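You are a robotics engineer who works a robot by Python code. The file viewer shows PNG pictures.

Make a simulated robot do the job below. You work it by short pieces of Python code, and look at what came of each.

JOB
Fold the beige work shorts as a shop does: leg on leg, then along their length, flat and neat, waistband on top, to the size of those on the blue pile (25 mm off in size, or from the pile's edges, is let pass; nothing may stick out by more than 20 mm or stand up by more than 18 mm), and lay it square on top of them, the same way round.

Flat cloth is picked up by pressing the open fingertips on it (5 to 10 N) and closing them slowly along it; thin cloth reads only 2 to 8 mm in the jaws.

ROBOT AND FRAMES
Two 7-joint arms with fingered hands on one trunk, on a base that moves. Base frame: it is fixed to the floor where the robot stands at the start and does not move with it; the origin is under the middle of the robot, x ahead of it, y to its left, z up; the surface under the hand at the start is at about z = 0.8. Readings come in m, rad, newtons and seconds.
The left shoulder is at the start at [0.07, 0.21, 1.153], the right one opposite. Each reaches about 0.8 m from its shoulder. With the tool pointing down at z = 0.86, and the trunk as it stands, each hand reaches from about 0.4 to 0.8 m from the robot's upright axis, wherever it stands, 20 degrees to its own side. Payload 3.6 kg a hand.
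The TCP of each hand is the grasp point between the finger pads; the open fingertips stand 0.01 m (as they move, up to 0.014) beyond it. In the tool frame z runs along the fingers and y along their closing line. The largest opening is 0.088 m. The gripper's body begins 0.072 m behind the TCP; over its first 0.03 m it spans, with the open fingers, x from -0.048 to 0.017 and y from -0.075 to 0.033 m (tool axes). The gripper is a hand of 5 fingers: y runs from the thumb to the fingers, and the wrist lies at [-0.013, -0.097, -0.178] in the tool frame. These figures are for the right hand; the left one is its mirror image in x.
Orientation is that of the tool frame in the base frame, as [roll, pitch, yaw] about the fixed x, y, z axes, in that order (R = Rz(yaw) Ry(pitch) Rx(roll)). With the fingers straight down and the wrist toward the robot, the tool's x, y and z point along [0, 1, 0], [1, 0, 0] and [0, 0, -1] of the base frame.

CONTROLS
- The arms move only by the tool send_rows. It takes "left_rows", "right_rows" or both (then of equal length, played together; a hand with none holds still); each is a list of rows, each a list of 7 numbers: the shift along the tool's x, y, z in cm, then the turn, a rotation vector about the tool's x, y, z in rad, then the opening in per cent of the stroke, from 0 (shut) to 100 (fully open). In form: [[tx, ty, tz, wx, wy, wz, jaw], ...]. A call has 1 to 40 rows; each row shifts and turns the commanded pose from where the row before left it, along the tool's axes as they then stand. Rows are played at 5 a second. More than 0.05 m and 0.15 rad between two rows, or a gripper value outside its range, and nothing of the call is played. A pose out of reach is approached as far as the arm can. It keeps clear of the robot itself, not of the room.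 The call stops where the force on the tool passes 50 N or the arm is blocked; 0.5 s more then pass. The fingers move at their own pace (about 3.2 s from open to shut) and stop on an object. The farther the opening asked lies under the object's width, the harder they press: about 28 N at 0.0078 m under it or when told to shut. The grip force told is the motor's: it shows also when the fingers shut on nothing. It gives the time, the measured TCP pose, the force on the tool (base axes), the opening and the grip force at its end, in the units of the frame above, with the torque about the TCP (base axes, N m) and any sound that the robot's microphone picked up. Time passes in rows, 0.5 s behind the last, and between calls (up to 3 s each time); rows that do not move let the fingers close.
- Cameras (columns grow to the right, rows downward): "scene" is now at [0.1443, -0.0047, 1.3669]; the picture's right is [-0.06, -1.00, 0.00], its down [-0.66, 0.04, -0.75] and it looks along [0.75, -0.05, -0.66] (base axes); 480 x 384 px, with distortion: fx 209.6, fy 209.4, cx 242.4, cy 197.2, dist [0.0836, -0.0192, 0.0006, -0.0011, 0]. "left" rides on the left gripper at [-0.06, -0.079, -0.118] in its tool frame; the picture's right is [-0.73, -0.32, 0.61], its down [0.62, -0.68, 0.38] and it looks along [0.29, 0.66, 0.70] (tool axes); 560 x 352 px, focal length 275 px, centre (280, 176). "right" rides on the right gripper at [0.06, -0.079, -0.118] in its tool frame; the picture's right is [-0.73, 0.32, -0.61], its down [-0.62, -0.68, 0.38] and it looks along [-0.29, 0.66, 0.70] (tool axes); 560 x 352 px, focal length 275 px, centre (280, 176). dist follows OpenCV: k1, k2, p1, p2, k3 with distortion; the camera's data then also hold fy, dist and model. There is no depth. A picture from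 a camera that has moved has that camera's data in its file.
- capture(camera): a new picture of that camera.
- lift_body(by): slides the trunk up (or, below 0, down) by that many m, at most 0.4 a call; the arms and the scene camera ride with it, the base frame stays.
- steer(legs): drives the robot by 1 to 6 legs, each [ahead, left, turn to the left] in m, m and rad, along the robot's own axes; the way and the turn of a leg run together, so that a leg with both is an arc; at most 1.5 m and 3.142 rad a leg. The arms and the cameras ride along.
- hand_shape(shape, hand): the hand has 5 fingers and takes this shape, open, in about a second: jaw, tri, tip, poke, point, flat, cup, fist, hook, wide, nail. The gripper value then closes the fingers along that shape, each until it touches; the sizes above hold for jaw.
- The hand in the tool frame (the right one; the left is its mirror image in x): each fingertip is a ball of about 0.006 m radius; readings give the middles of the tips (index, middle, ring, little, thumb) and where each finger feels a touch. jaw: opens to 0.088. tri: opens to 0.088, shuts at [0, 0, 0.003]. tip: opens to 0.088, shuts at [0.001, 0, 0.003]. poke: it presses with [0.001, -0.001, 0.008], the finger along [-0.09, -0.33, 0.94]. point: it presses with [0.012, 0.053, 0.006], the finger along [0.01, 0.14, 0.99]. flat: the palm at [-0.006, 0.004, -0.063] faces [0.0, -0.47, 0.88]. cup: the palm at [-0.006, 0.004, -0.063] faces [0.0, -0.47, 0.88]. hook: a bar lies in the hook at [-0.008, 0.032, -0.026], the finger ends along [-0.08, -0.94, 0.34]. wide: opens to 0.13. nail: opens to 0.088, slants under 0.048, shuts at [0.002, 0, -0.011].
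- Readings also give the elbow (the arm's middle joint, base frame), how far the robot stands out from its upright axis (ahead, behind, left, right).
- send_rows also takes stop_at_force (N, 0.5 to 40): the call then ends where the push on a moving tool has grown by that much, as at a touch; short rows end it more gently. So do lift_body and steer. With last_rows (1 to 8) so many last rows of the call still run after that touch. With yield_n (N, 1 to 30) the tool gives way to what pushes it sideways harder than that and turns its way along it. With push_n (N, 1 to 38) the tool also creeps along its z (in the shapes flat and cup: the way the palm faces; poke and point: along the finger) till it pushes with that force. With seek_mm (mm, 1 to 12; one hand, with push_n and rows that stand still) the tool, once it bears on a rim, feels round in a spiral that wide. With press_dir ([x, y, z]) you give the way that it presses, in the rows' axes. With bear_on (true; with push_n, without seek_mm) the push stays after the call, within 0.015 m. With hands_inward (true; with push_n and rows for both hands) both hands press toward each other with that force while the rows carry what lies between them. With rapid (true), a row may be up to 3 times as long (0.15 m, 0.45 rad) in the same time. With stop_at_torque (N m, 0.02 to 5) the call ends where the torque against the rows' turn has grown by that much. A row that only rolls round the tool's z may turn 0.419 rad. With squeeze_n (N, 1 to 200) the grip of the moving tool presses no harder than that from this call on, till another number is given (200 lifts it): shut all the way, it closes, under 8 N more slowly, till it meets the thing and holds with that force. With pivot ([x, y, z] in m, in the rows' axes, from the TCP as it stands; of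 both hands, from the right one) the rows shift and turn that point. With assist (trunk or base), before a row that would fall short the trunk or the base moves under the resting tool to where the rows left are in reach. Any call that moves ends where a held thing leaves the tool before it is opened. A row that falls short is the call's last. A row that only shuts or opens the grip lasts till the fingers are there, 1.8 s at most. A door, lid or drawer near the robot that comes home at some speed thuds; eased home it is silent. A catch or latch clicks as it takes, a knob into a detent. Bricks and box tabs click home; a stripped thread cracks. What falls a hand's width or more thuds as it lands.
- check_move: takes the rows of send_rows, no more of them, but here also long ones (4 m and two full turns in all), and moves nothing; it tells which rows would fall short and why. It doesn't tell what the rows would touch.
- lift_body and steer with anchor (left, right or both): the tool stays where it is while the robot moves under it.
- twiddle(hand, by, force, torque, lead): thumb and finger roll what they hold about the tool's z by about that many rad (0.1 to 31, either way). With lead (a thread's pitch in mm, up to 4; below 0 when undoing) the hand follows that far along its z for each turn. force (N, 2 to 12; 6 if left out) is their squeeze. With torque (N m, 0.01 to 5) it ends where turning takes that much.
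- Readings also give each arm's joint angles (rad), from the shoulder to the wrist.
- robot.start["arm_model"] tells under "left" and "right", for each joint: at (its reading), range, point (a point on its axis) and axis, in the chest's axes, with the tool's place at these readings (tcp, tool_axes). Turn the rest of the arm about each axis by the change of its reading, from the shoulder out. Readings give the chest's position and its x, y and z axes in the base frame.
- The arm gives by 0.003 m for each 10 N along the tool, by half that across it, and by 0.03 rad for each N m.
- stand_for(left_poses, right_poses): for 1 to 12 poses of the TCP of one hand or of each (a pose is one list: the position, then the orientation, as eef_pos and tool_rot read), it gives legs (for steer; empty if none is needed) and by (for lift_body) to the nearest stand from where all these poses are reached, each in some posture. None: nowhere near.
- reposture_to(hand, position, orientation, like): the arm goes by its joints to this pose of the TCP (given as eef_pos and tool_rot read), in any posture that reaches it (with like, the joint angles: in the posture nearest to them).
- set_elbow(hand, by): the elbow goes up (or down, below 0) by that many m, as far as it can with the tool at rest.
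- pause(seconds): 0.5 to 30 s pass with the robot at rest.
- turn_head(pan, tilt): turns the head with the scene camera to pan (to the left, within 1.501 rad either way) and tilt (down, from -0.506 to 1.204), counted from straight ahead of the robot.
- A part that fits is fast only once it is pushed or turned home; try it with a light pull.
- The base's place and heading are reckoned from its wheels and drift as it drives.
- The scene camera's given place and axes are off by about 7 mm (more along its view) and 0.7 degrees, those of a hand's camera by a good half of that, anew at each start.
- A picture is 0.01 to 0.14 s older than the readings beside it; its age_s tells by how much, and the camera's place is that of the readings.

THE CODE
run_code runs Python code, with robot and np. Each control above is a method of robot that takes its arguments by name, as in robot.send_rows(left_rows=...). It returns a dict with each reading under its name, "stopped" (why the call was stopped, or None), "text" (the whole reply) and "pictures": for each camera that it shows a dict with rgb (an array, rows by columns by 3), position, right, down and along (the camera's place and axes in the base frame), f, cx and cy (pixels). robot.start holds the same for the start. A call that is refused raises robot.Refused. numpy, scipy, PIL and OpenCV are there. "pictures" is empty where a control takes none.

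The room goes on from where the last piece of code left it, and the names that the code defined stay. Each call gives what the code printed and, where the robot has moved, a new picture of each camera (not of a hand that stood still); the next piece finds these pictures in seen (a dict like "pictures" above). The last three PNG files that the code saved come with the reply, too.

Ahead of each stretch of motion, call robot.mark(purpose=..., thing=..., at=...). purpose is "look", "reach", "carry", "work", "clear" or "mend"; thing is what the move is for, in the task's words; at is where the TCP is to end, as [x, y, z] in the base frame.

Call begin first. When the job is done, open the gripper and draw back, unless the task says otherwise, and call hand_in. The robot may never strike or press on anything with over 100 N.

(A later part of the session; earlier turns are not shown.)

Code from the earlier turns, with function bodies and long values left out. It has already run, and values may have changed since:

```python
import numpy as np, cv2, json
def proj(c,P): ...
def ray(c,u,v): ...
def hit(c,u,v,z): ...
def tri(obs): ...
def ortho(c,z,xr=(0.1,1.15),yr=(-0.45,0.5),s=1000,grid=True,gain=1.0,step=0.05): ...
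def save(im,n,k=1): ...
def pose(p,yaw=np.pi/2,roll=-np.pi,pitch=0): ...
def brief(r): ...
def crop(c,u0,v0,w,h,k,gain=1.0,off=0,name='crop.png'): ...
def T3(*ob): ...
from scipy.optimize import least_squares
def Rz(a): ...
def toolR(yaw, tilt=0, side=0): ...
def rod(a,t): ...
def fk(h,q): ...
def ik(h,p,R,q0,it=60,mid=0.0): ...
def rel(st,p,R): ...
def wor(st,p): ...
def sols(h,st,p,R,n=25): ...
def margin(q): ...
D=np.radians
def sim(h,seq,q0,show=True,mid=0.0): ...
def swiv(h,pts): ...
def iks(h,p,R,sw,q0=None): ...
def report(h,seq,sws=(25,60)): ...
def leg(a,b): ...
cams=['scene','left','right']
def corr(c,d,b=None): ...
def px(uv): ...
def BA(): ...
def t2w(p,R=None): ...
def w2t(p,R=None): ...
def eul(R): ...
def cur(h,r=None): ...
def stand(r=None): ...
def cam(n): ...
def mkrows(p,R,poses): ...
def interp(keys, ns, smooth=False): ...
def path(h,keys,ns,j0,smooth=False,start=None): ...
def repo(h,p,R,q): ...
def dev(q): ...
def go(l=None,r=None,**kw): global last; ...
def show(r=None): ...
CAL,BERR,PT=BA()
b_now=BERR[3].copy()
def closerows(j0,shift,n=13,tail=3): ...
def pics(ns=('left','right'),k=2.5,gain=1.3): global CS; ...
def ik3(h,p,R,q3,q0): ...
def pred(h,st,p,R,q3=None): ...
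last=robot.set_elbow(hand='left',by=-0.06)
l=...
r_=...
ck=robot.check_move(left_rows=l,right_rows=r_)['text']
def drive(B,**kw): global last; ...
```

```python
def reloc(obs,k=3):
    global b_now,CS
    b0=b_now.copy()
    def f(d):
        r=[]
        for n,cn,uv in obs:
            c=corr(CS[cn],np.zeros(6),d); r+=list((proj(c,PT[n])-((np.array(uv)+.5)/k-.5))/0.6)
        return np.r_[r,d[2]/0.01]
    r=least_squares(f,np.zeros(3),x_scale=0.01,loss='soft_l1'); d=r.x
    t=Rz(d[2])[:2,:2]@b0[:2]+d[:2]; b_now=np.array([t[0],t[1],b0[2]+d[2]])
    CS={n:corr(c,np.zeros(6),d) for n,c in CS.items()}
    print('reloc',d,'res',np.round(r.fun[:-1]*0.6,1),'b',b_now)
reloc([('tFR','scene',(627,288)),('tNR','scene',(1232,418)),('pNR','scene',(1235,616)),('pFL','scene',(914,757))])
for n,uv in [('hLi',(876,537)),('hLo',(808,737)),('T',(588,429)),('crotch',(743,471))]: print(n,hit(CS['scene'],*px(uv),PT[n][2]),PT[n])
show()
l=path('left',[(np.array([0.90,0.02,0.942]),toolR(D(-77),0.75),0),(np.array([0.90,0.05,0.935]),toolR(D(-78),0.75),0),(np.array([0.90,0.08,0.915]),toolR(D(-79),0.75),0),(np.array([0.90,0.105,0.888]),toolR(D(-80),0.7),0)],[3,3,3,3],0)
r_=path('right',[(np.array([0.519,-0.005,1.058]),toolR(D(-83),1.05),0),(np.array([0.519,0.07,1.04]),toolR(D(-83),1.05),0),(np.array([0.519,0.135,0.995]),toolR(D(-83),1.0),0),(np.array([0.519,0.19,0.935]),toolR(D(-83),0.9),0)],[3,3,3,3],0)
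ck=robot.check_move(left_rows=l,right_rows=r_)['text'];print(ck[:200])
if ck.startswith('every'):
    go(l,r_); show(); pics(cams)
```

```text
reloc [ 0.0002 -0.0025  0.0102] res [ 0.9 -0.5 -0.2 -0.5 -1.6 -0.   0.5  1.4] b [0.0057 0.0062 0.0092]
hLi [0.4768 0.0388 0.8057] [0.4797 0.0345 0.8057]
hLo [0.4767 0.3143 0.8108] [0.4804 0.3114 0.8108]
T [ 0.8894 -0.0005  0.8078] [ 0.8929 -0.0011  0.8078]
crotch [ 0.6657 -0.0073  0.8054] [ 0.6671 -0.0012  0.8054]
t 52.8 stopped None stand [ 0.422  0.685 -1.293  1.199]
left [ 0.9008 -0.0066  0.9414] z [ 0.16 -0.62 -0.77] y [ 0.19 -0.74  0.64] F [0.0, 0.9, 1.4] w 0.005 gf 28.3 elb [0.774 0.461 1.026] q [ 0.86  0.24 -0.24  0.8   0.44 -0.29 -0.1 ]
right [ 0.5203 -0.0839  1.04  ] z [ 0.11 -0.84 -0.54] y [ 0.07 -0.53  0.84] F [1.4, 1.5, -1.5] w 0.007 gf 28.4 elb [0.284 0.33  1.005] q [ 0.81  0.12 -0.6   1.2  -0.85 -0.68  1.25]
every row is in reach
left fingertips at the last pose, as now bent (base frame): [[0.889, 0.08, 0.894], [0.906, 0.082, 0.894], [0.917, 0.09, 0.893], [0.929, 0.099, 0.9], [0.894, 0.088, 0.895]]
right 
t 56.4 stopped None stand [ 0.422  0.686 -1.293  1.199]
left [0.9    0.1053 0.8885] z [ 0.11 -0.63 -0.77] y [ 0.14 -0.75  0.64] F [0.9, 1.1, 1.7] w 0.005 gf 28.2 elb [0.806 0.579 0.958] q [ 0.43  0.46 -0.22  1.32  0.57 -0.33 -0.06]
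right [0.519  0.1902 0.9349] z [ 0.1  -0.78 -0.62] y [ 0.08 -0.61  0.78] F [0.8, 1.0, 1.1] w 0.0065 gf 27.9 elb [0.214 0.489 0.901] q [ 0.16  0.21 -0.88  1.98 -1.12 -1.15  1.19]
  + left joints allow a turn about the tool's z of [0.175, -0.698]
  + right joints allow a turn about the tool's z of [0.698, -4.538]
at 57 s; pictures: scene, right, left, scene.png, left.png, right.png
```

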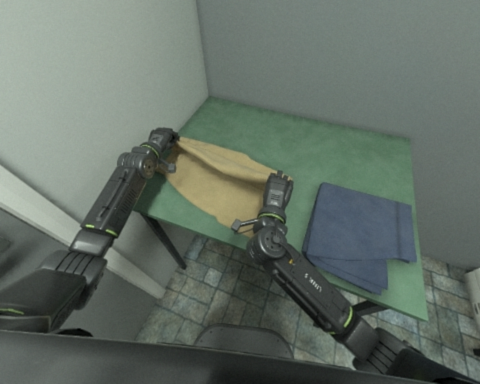

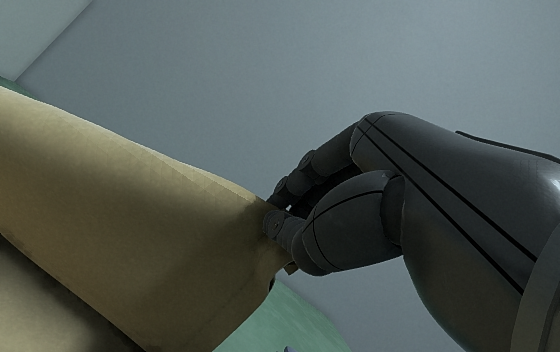

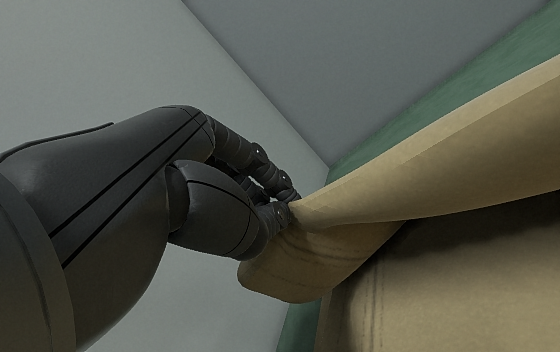

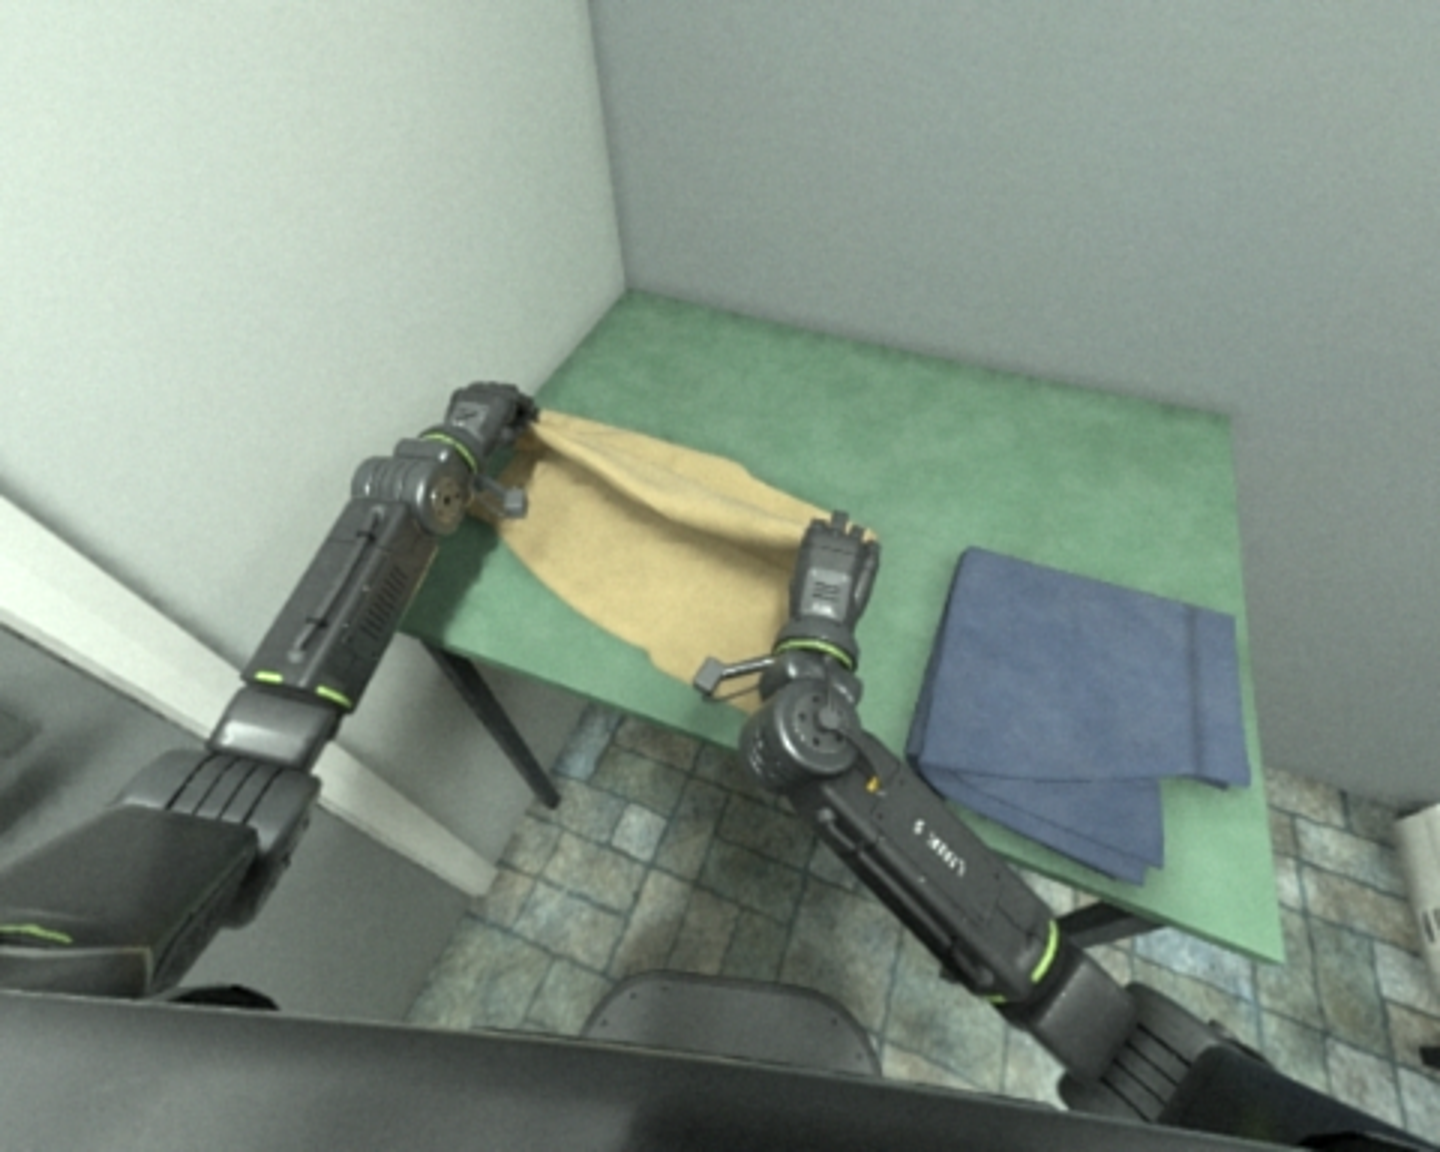

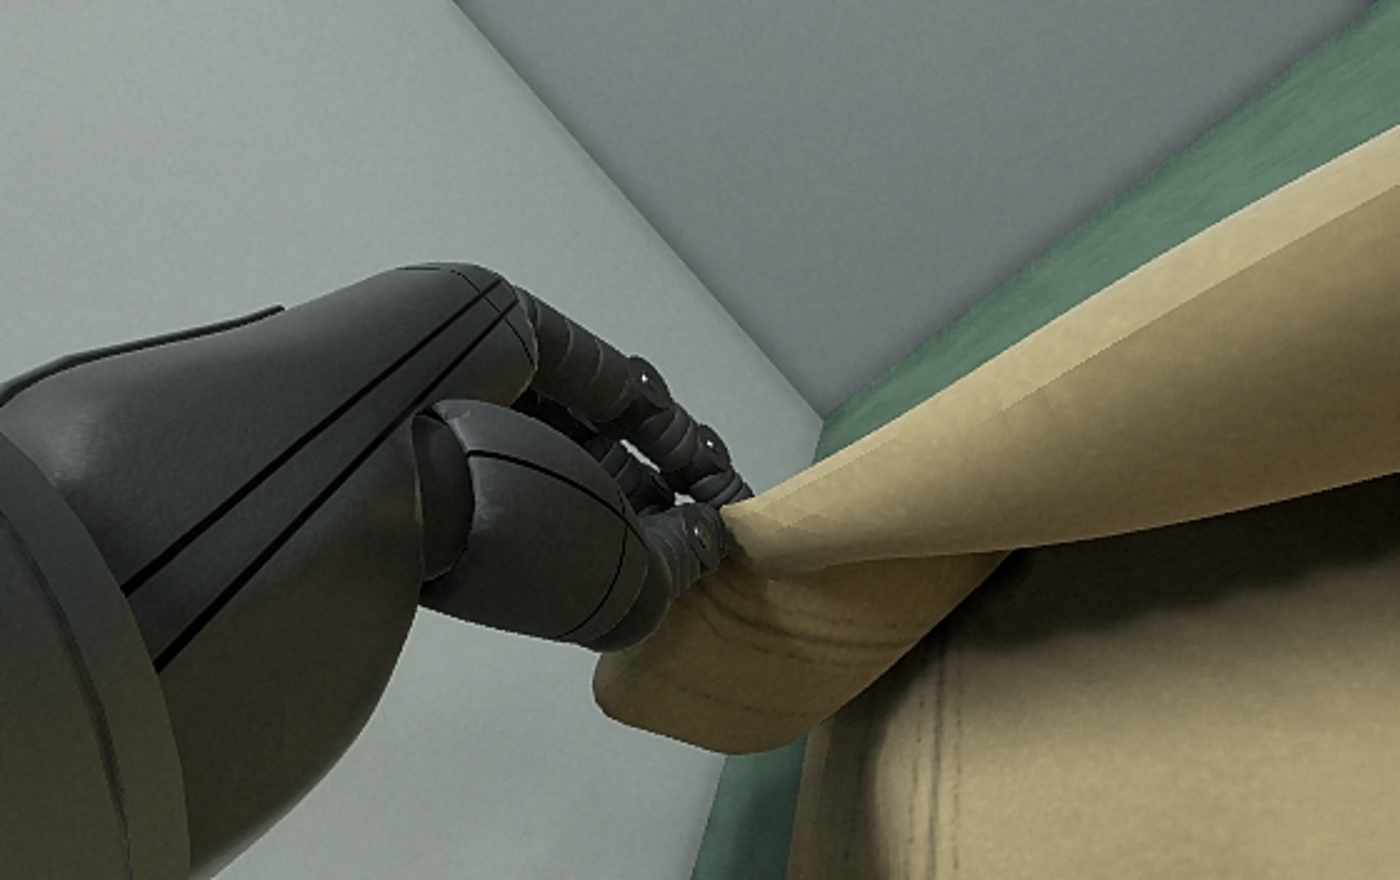

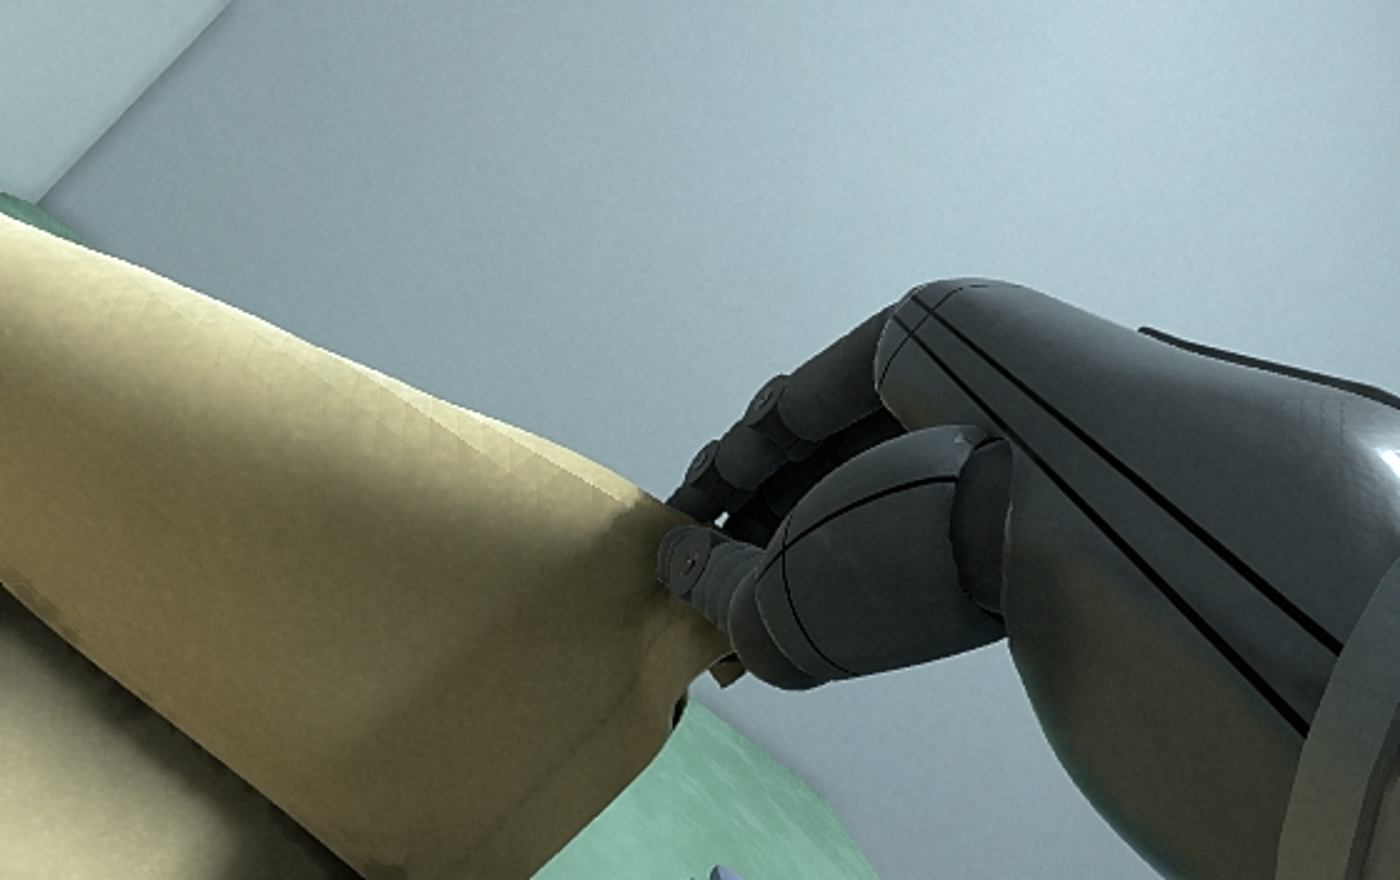

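```python
l=path('left',[(np.array([0.901,0.125,0.86]),toolR(D(-80),0.62),0),(np.array([0.902,0.14,0.835]),toolR(D(-80),0.55),0)],[3,4],0)
r_=path('right',[(np.array([0.518,0.228,0.88]),toolR(D(-84),0.75),0),(np.array([0.518,0.254,0.835]),toolR(D(-85),0.62),0)],[3,4],0)
ck=robot.check_move(left_rows=l,right_rows=r_)['text'];print(ck[:200])
if ck.startswith('every'):
    go(l,r_); show(); pics(('left','right'))
    save(ortho(CS['scene'],0.81,xr=(0.35,1.02),yr=(-0.1,0.4),s=1600),'o.png')
```

```text
every row is in reach
left fingertips at the last pose, as now bent (base frame): [[0.891, 0.114, 0.838], [0.908, 0.116, 0.839], [0.92, 0.124, 0.838], [0.932, 0.132, 0.847], [0.897, 0.122, 0.841]]
rig
t 59.8 stopped None stand [ 0.422  0.687 -1.293  1.2  ]
left [0.9009 0.1399 0.8354] z [ 0.09 -0.51 -0.85] y [ 0.14 -0.84  0.52] F [0.4, 0.7, 1.4] w 0.005 gf 28.3 elb [0.811 0.6   0.955] q [ 0.36  0.5  -0.24  1.33  0.59 -0.4  -0.05]
right [0.5177 0.2538 0.8353] z [ 0.05 -0.58 -0.81] y [ 0.07 -0.81  0.58] F [1.1, 1.0, 0.4] w 0.0065 gf 28.1 elb [0.216 0.54  0.893] q [ 0.    0.16 -0.91  1.91 -1.06 -1.22  1.23]
  + left joints allow a turn about the tool's z of [0.175, -0.873]
  + right joints allow a turn about the tool's z of [0.524, -4.712]
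at 60 s; pictures: scene, right, left, left.png, right.png, o.png
```

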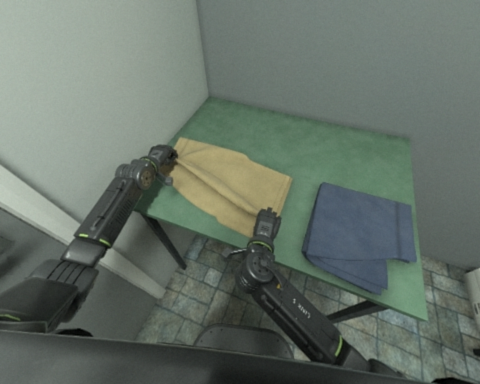

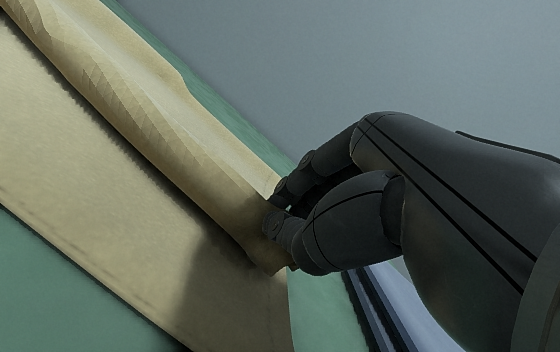

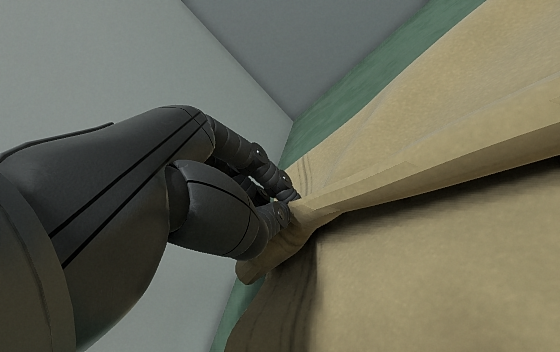

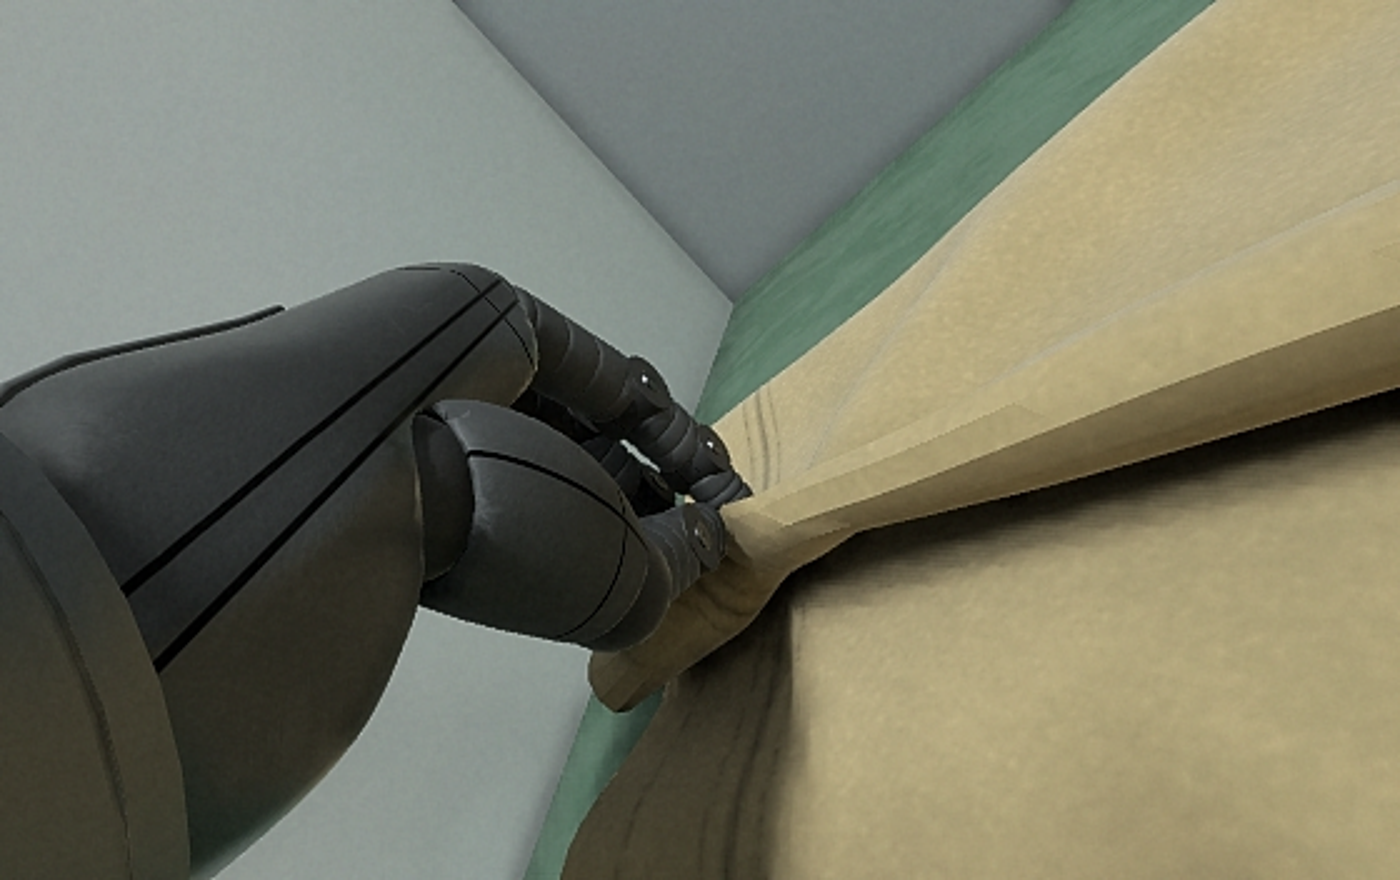

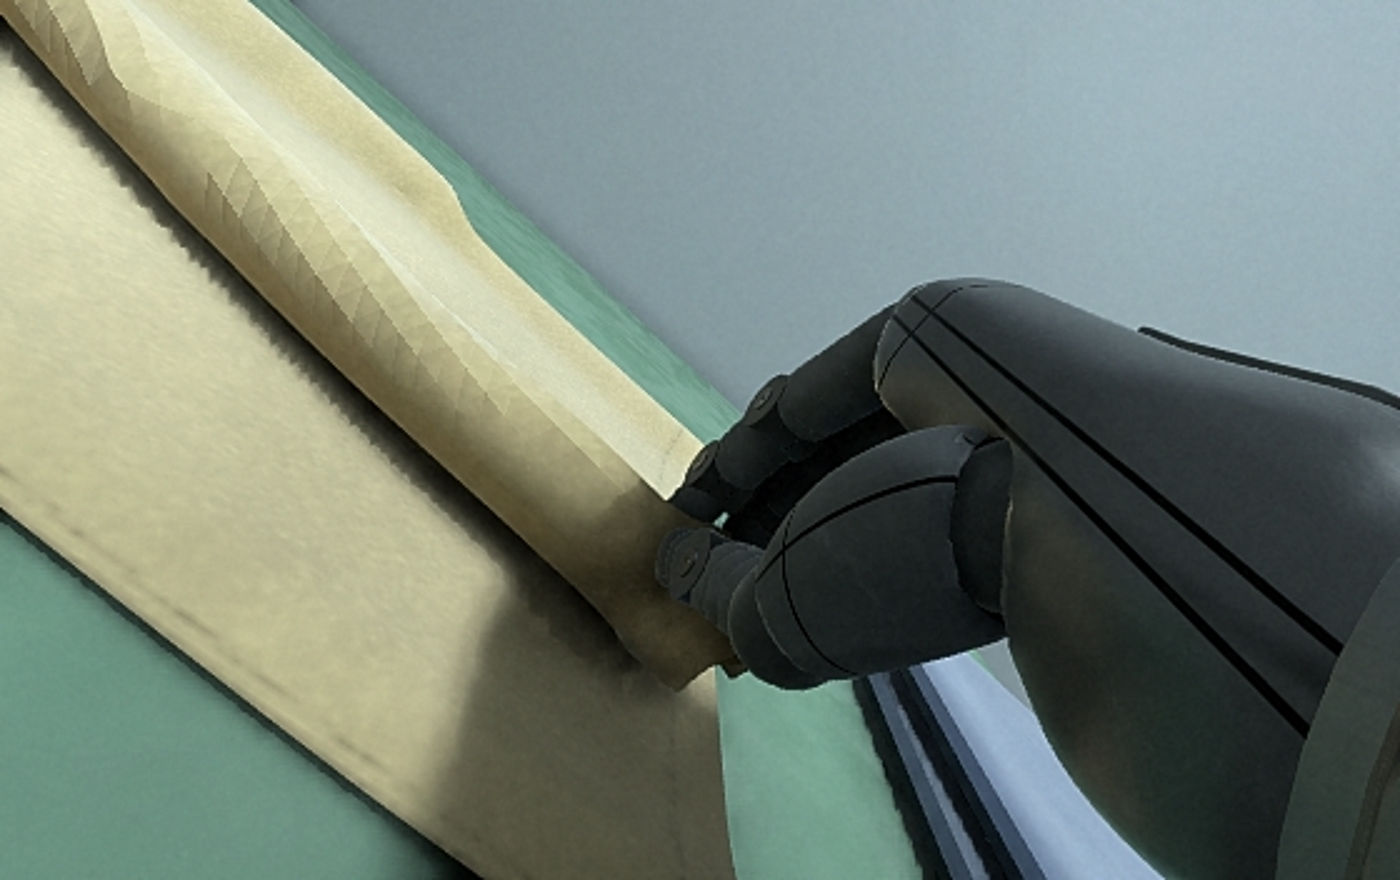

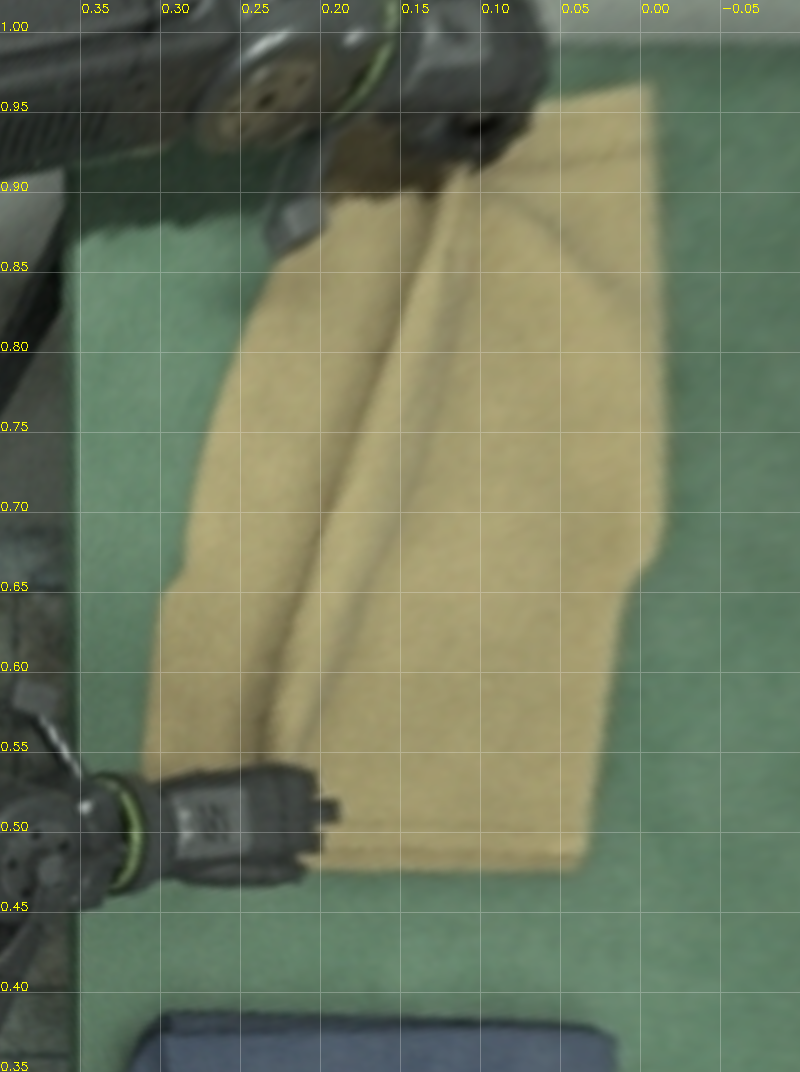

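```python
Rl=cur('left')[1];Rr=cur('right')[1]
l=path('left',[(np.array([0.899,0.143,0.832]),Rl,0),(np.array([0.899,0.147,0.835]),Rl,25),(np.array([0.899,0.152,0.840]),Rl,55),(np.array([0.899,0.152,0.840]),Rl,55)],[2,4,5,1],0)
r_=path('right',[(np.array([0.511,0.257,0.830]),Rr,0),(np.array([0.511,0.261,0.834]),Rr,25),(np.array([0.511,0.266,0.839]),Rr,55),(np.array([0.511,0.266,0.839]),Rr,55)],[2,4,5,1],0)
robot.mark(purpose='clear',thing='side edge of the beige work shorts',at=list(w2t([0.511,0.266,0.839])))
go(l,r_); show(); pics(('left','right'))
save(ortho(CS['scene'],0.81,xr=(0.35,1.02),yr=(-0.1,0.4),s=1600),'o.png')
```

```text
t 62.5 stopped None stand [ 0.422  0.687 -1.293  1.2  ]
left [0.8994 0.1528 0.84  ] z [ 0.09 -0.51 -0.85] y [ 0.14 -0.84  0.52] F [1.2, 0.4, 1.5] w 0.0468 gf 0.1 elb [0.812 0.614 0.951] q [ 0.31  0.52 -0.21  1.4   0.57 -0.43 -0.03]
right [0.5108 0.2666 0.8389] z [ 0.05 -0.58 -0.81] y [ 0.07 -0.81  0.58] F [0.5, 0.6, -0.1] w 0.0484 gf 0.1 elb [0.209 0.549 0.893] q [-0.04  0.18 -0.92  1.95 -1.08 -1.24  1.22]
  + left joints allow a turn about the tool's z of [0.175, -0.873]
  + right joints allow a turn about the tool's z of [0.524, -4.712]
at 62 s; pictures: scene, right, left, left.png, right.png, o.png
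```

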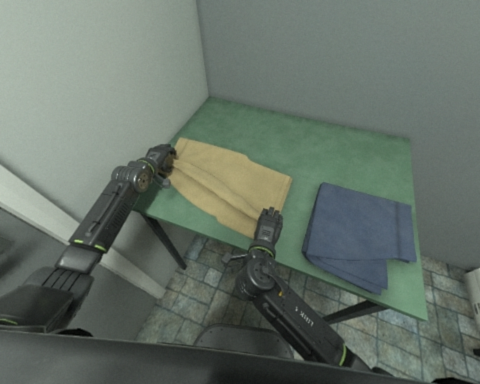

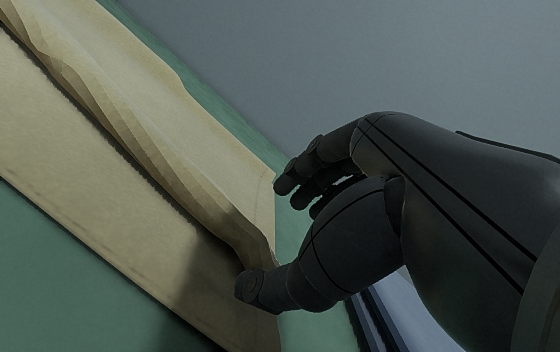

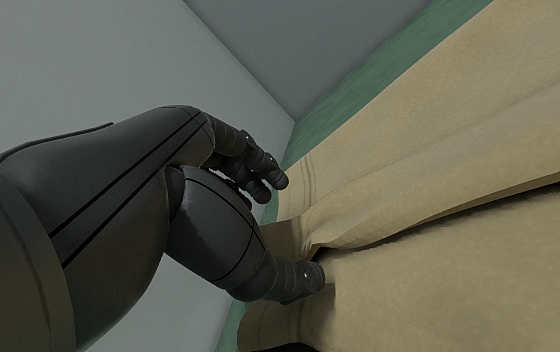

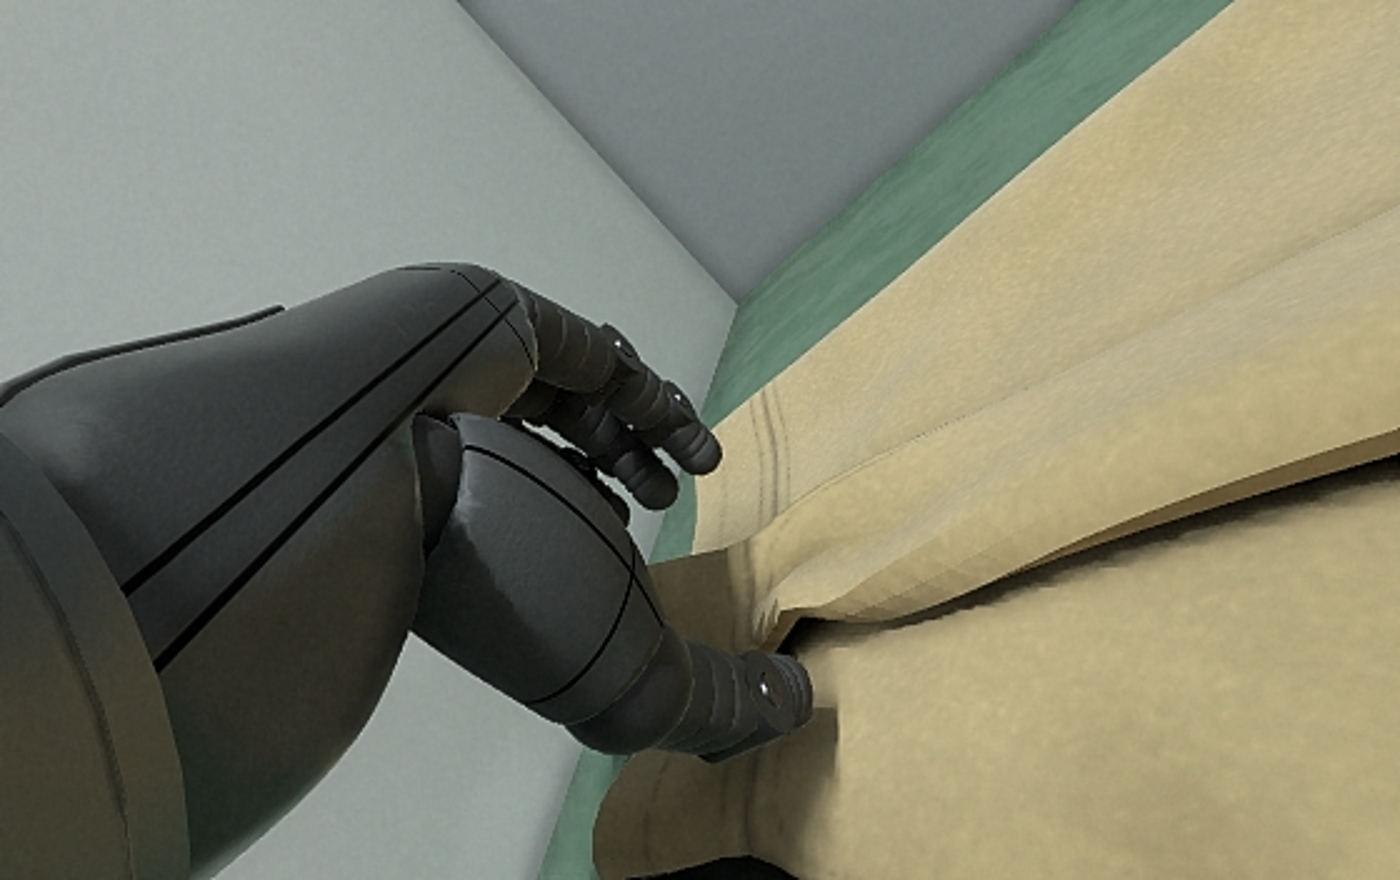

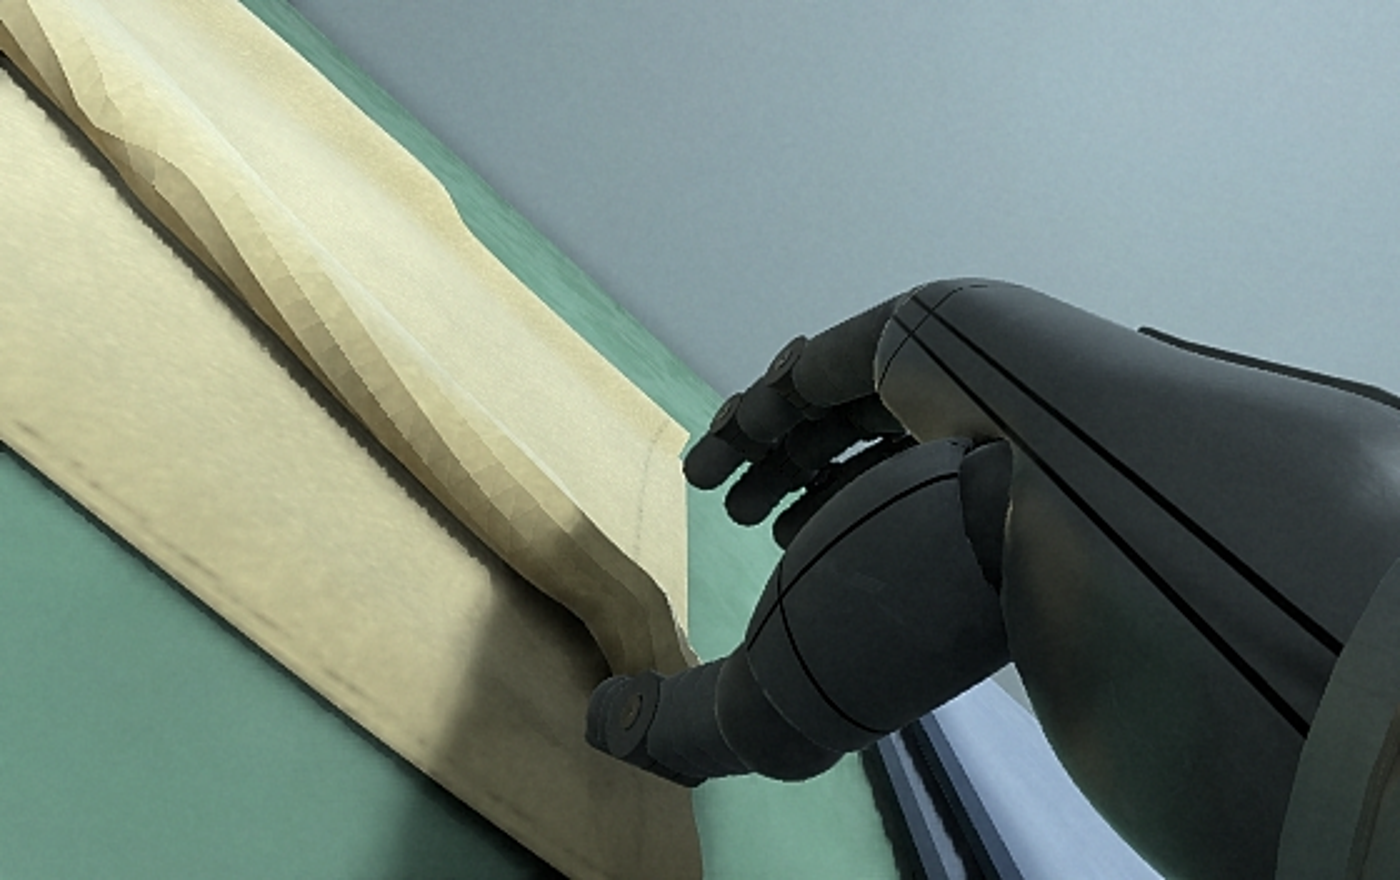

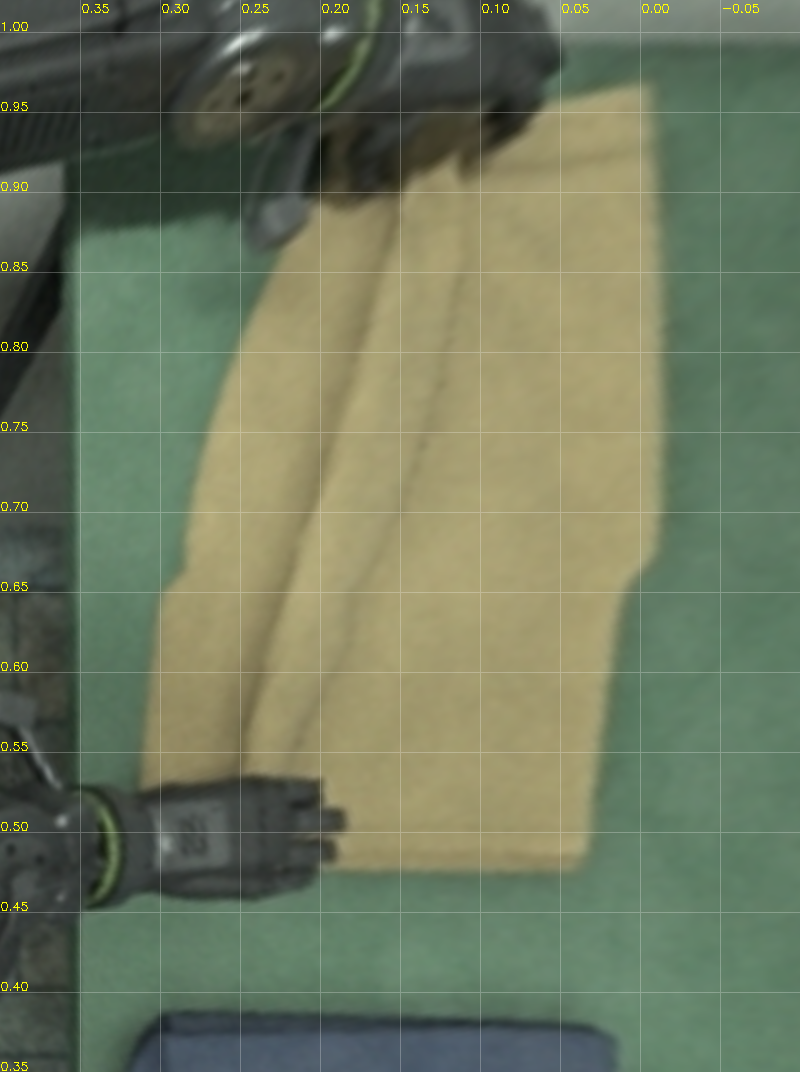

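```python
st=stand()
for p,yw,tl in [([0.79,0.10,0.81],-82,0.3),([0.81,0.27,0.81],-82,0.3),([0.72,0.12,0.82],-85,0.0),([0.74,0.29,0.82],-85,0.0)]:
    pred('left',st,np.array(p),toolR(D(yw),tl))
for p,yw,tl in [([0.60,0.17,0.86],-75,0.45),([0.60,0.17,0.81],-75,0.35),([0.62,0.32,0.81],-70,0.5),([0.62,0.32,0.81],-60,0.4),([0.62,0.32,0.86],-60,0.5)]:
    pred('right',st,np.array(p),toolR(D(yw),tl))
```

```text
l [0.79 0.1  0.81] e 0.000 q [ 0.48  0.18 -0.21  1.24  0.26 -0.74 -0.  ] elb [0.734 0.534 0.945] wr [0.782 0.245 0.951] wr rel [ 0.52  0.23 -0.25]
l [0.81 0.27 0.81] e 0.000 q [-0.04  0.59 -0.21  1.89  0.33 -0.77  0.3 ] elb [0.807 0.708 0.941] wr [0.802 0.415 0.951] wr rel [ 0.37  0.29 -0.25]
l [0.72 0.12 0.82] e 0.000 q [ 0.54  0.03 -0.21  1.3   0.14 -1.18  0.01] elb [0.697 0.505 0.953] wr [0.724 0.218 0.998] wr rel [ 0.53  0.16 -0.2 ]
l [0.74 0.29 0.82] e 0.000 q [ 0.05  0.37 -0.21  2.01  0.3  -1.32  0.16] elb [0.756 0.668 0.914] wr [0.744 0.388 0.998] wr rel [ 0.38  0.23 -0.2 ]
r [0.6  0.17 0.86] e 0.000 q [ 0.42  0.08 -0.92  1.65 -0.52 -1.21  1.04] elb [0.275 0.427 0.927] wr [0.545 0.326 0.978] wr rel [ 0.38  0.02 -0.22]
r [0.6  0.17 0.81] e 0.000 q [ 0.42  0.07 -0.92  1.51 -0.46 -1.15  1.07] elb [0.28  0.428 0.927] wr [0.548 0.313 0.944] wr rel [ 0.39  0.02 -0.26]
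r [0.62 0.32 0.81] e 0.000 q [-0.08 -0.07 -0.92  1.75 -1.03 -1.01  1.03] elb [0.279 0.584 0.895] wr [0.55  0.476 0.92 ] wr rel [ 0.24  0.06 -0.28]
r [0.62 0.32 0.81] e 0.000 q [-0.01  0.01 -0.92  1.83 -0.69 -1.01  0.8 ] elb [0.26  0.556 0.893] wr [0.53  0.451 0.936] wr rel [ 0.26  0.04 -0.26]
r [0.62 0.32 0.86] e 0.000 q [-0.04 -0.   -0.92  1.96 -0.75 -1.02  0.74] elb [0.262 0.566 0.893] wr [0.524 0.461 0.97 ] wr rel [ 0.25  0.04 -0.23]
at 62 s; pictures: none, as the robot has not moved
```

```python
l=path('left',[(np.array([0.885,0.16,0.88]),toolR(D(-81),0.5),55),(np.array([0.83,0.12,0.88]),toolR(D(-83),0.38),60),(np.array([0.785,0.085,0.86]),toolR(D(-85),0.3),70)],[2,2,3],55)
r_=path('right',[(np.array([0.52,0.268,0.875]),toolR(D(-83),0.62),55),(np.array([0.56,0.205,0.875]),toolR(D(-79),0.5),60),(np.array([0.595,0.155,0.86]),toolR(D(-75),0.4),70)],[2,2,3],55)
ck=robot.check_move(left_rows=l,right_rows=r_)['text'];print(ck[:100])
if ck.startswith('every'):
    robot.mark(purpose='reach',thing='turned-back side edge of the beige work shorts',at=list(w2t([0.595,0.155,0.86])))
    go(l,r_)
    robot.hand_shape(shape='hook',hand='left'); last=robot.hand_shape(shape='hook',hand='right')
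    show(); print(last['left_fingertips'],last['right_fingertips']); pics(('left','right'))
    save(ortho(CS['scene'],0.815,xr=(0.35,1.02),yr=(-0.1,0.4),s=1600),'o.png')
```

```text
every row is in reach
left fingertips at the last pose, as now bent (base frame): [[0.777, 0.041, 0.
t 67.7 stopped None stand [ 0.422  0.686 -1.293  1.2  ]
left [0.7845 0.0847 0.8608] z [ 0.02 -0.3  -0.95] y [ 0.08 -0.95  0.3 ] F [0.9, 0.5, 1.2] w 0.04 gf 0.1 elb [0.765 0.523 0.964] q [ 0.57  0.28 -0.34  1.33  0.35 -0.84  0.09]
right [0.5952 0.1546 0.8598] z [ 0.1  -0.37 -0.92] y [ 0.24 -0.89  0.39] F [-0.1, 0.7, -0.1] w 0.04 gf 0.1 elb [0.297 0.453 0.919] q [ 0.34 -0.03 -0.73  1.64 -0.52 -1.15  0.83]
[[-0.0068, 0.0286, -0.0145], [0.0085, 0.0313, -0.0075], [0.0244, 0.0259, -0.0136], [0.0388, 0.0182, -0.027], [-0.0409, 0.0415, -0.0353]] [[0.0066, 0.0284, -0.0121], [-0.0085, 0.0335, -0.0069], [-0.024, 0.0279, -0.0121], [-0.0397, 0.019, -0.0238], [0.0407, 0.0417, -0.0351]]
at 68 s; pictures: scene, right, left, left.png, right.png, o.png
```

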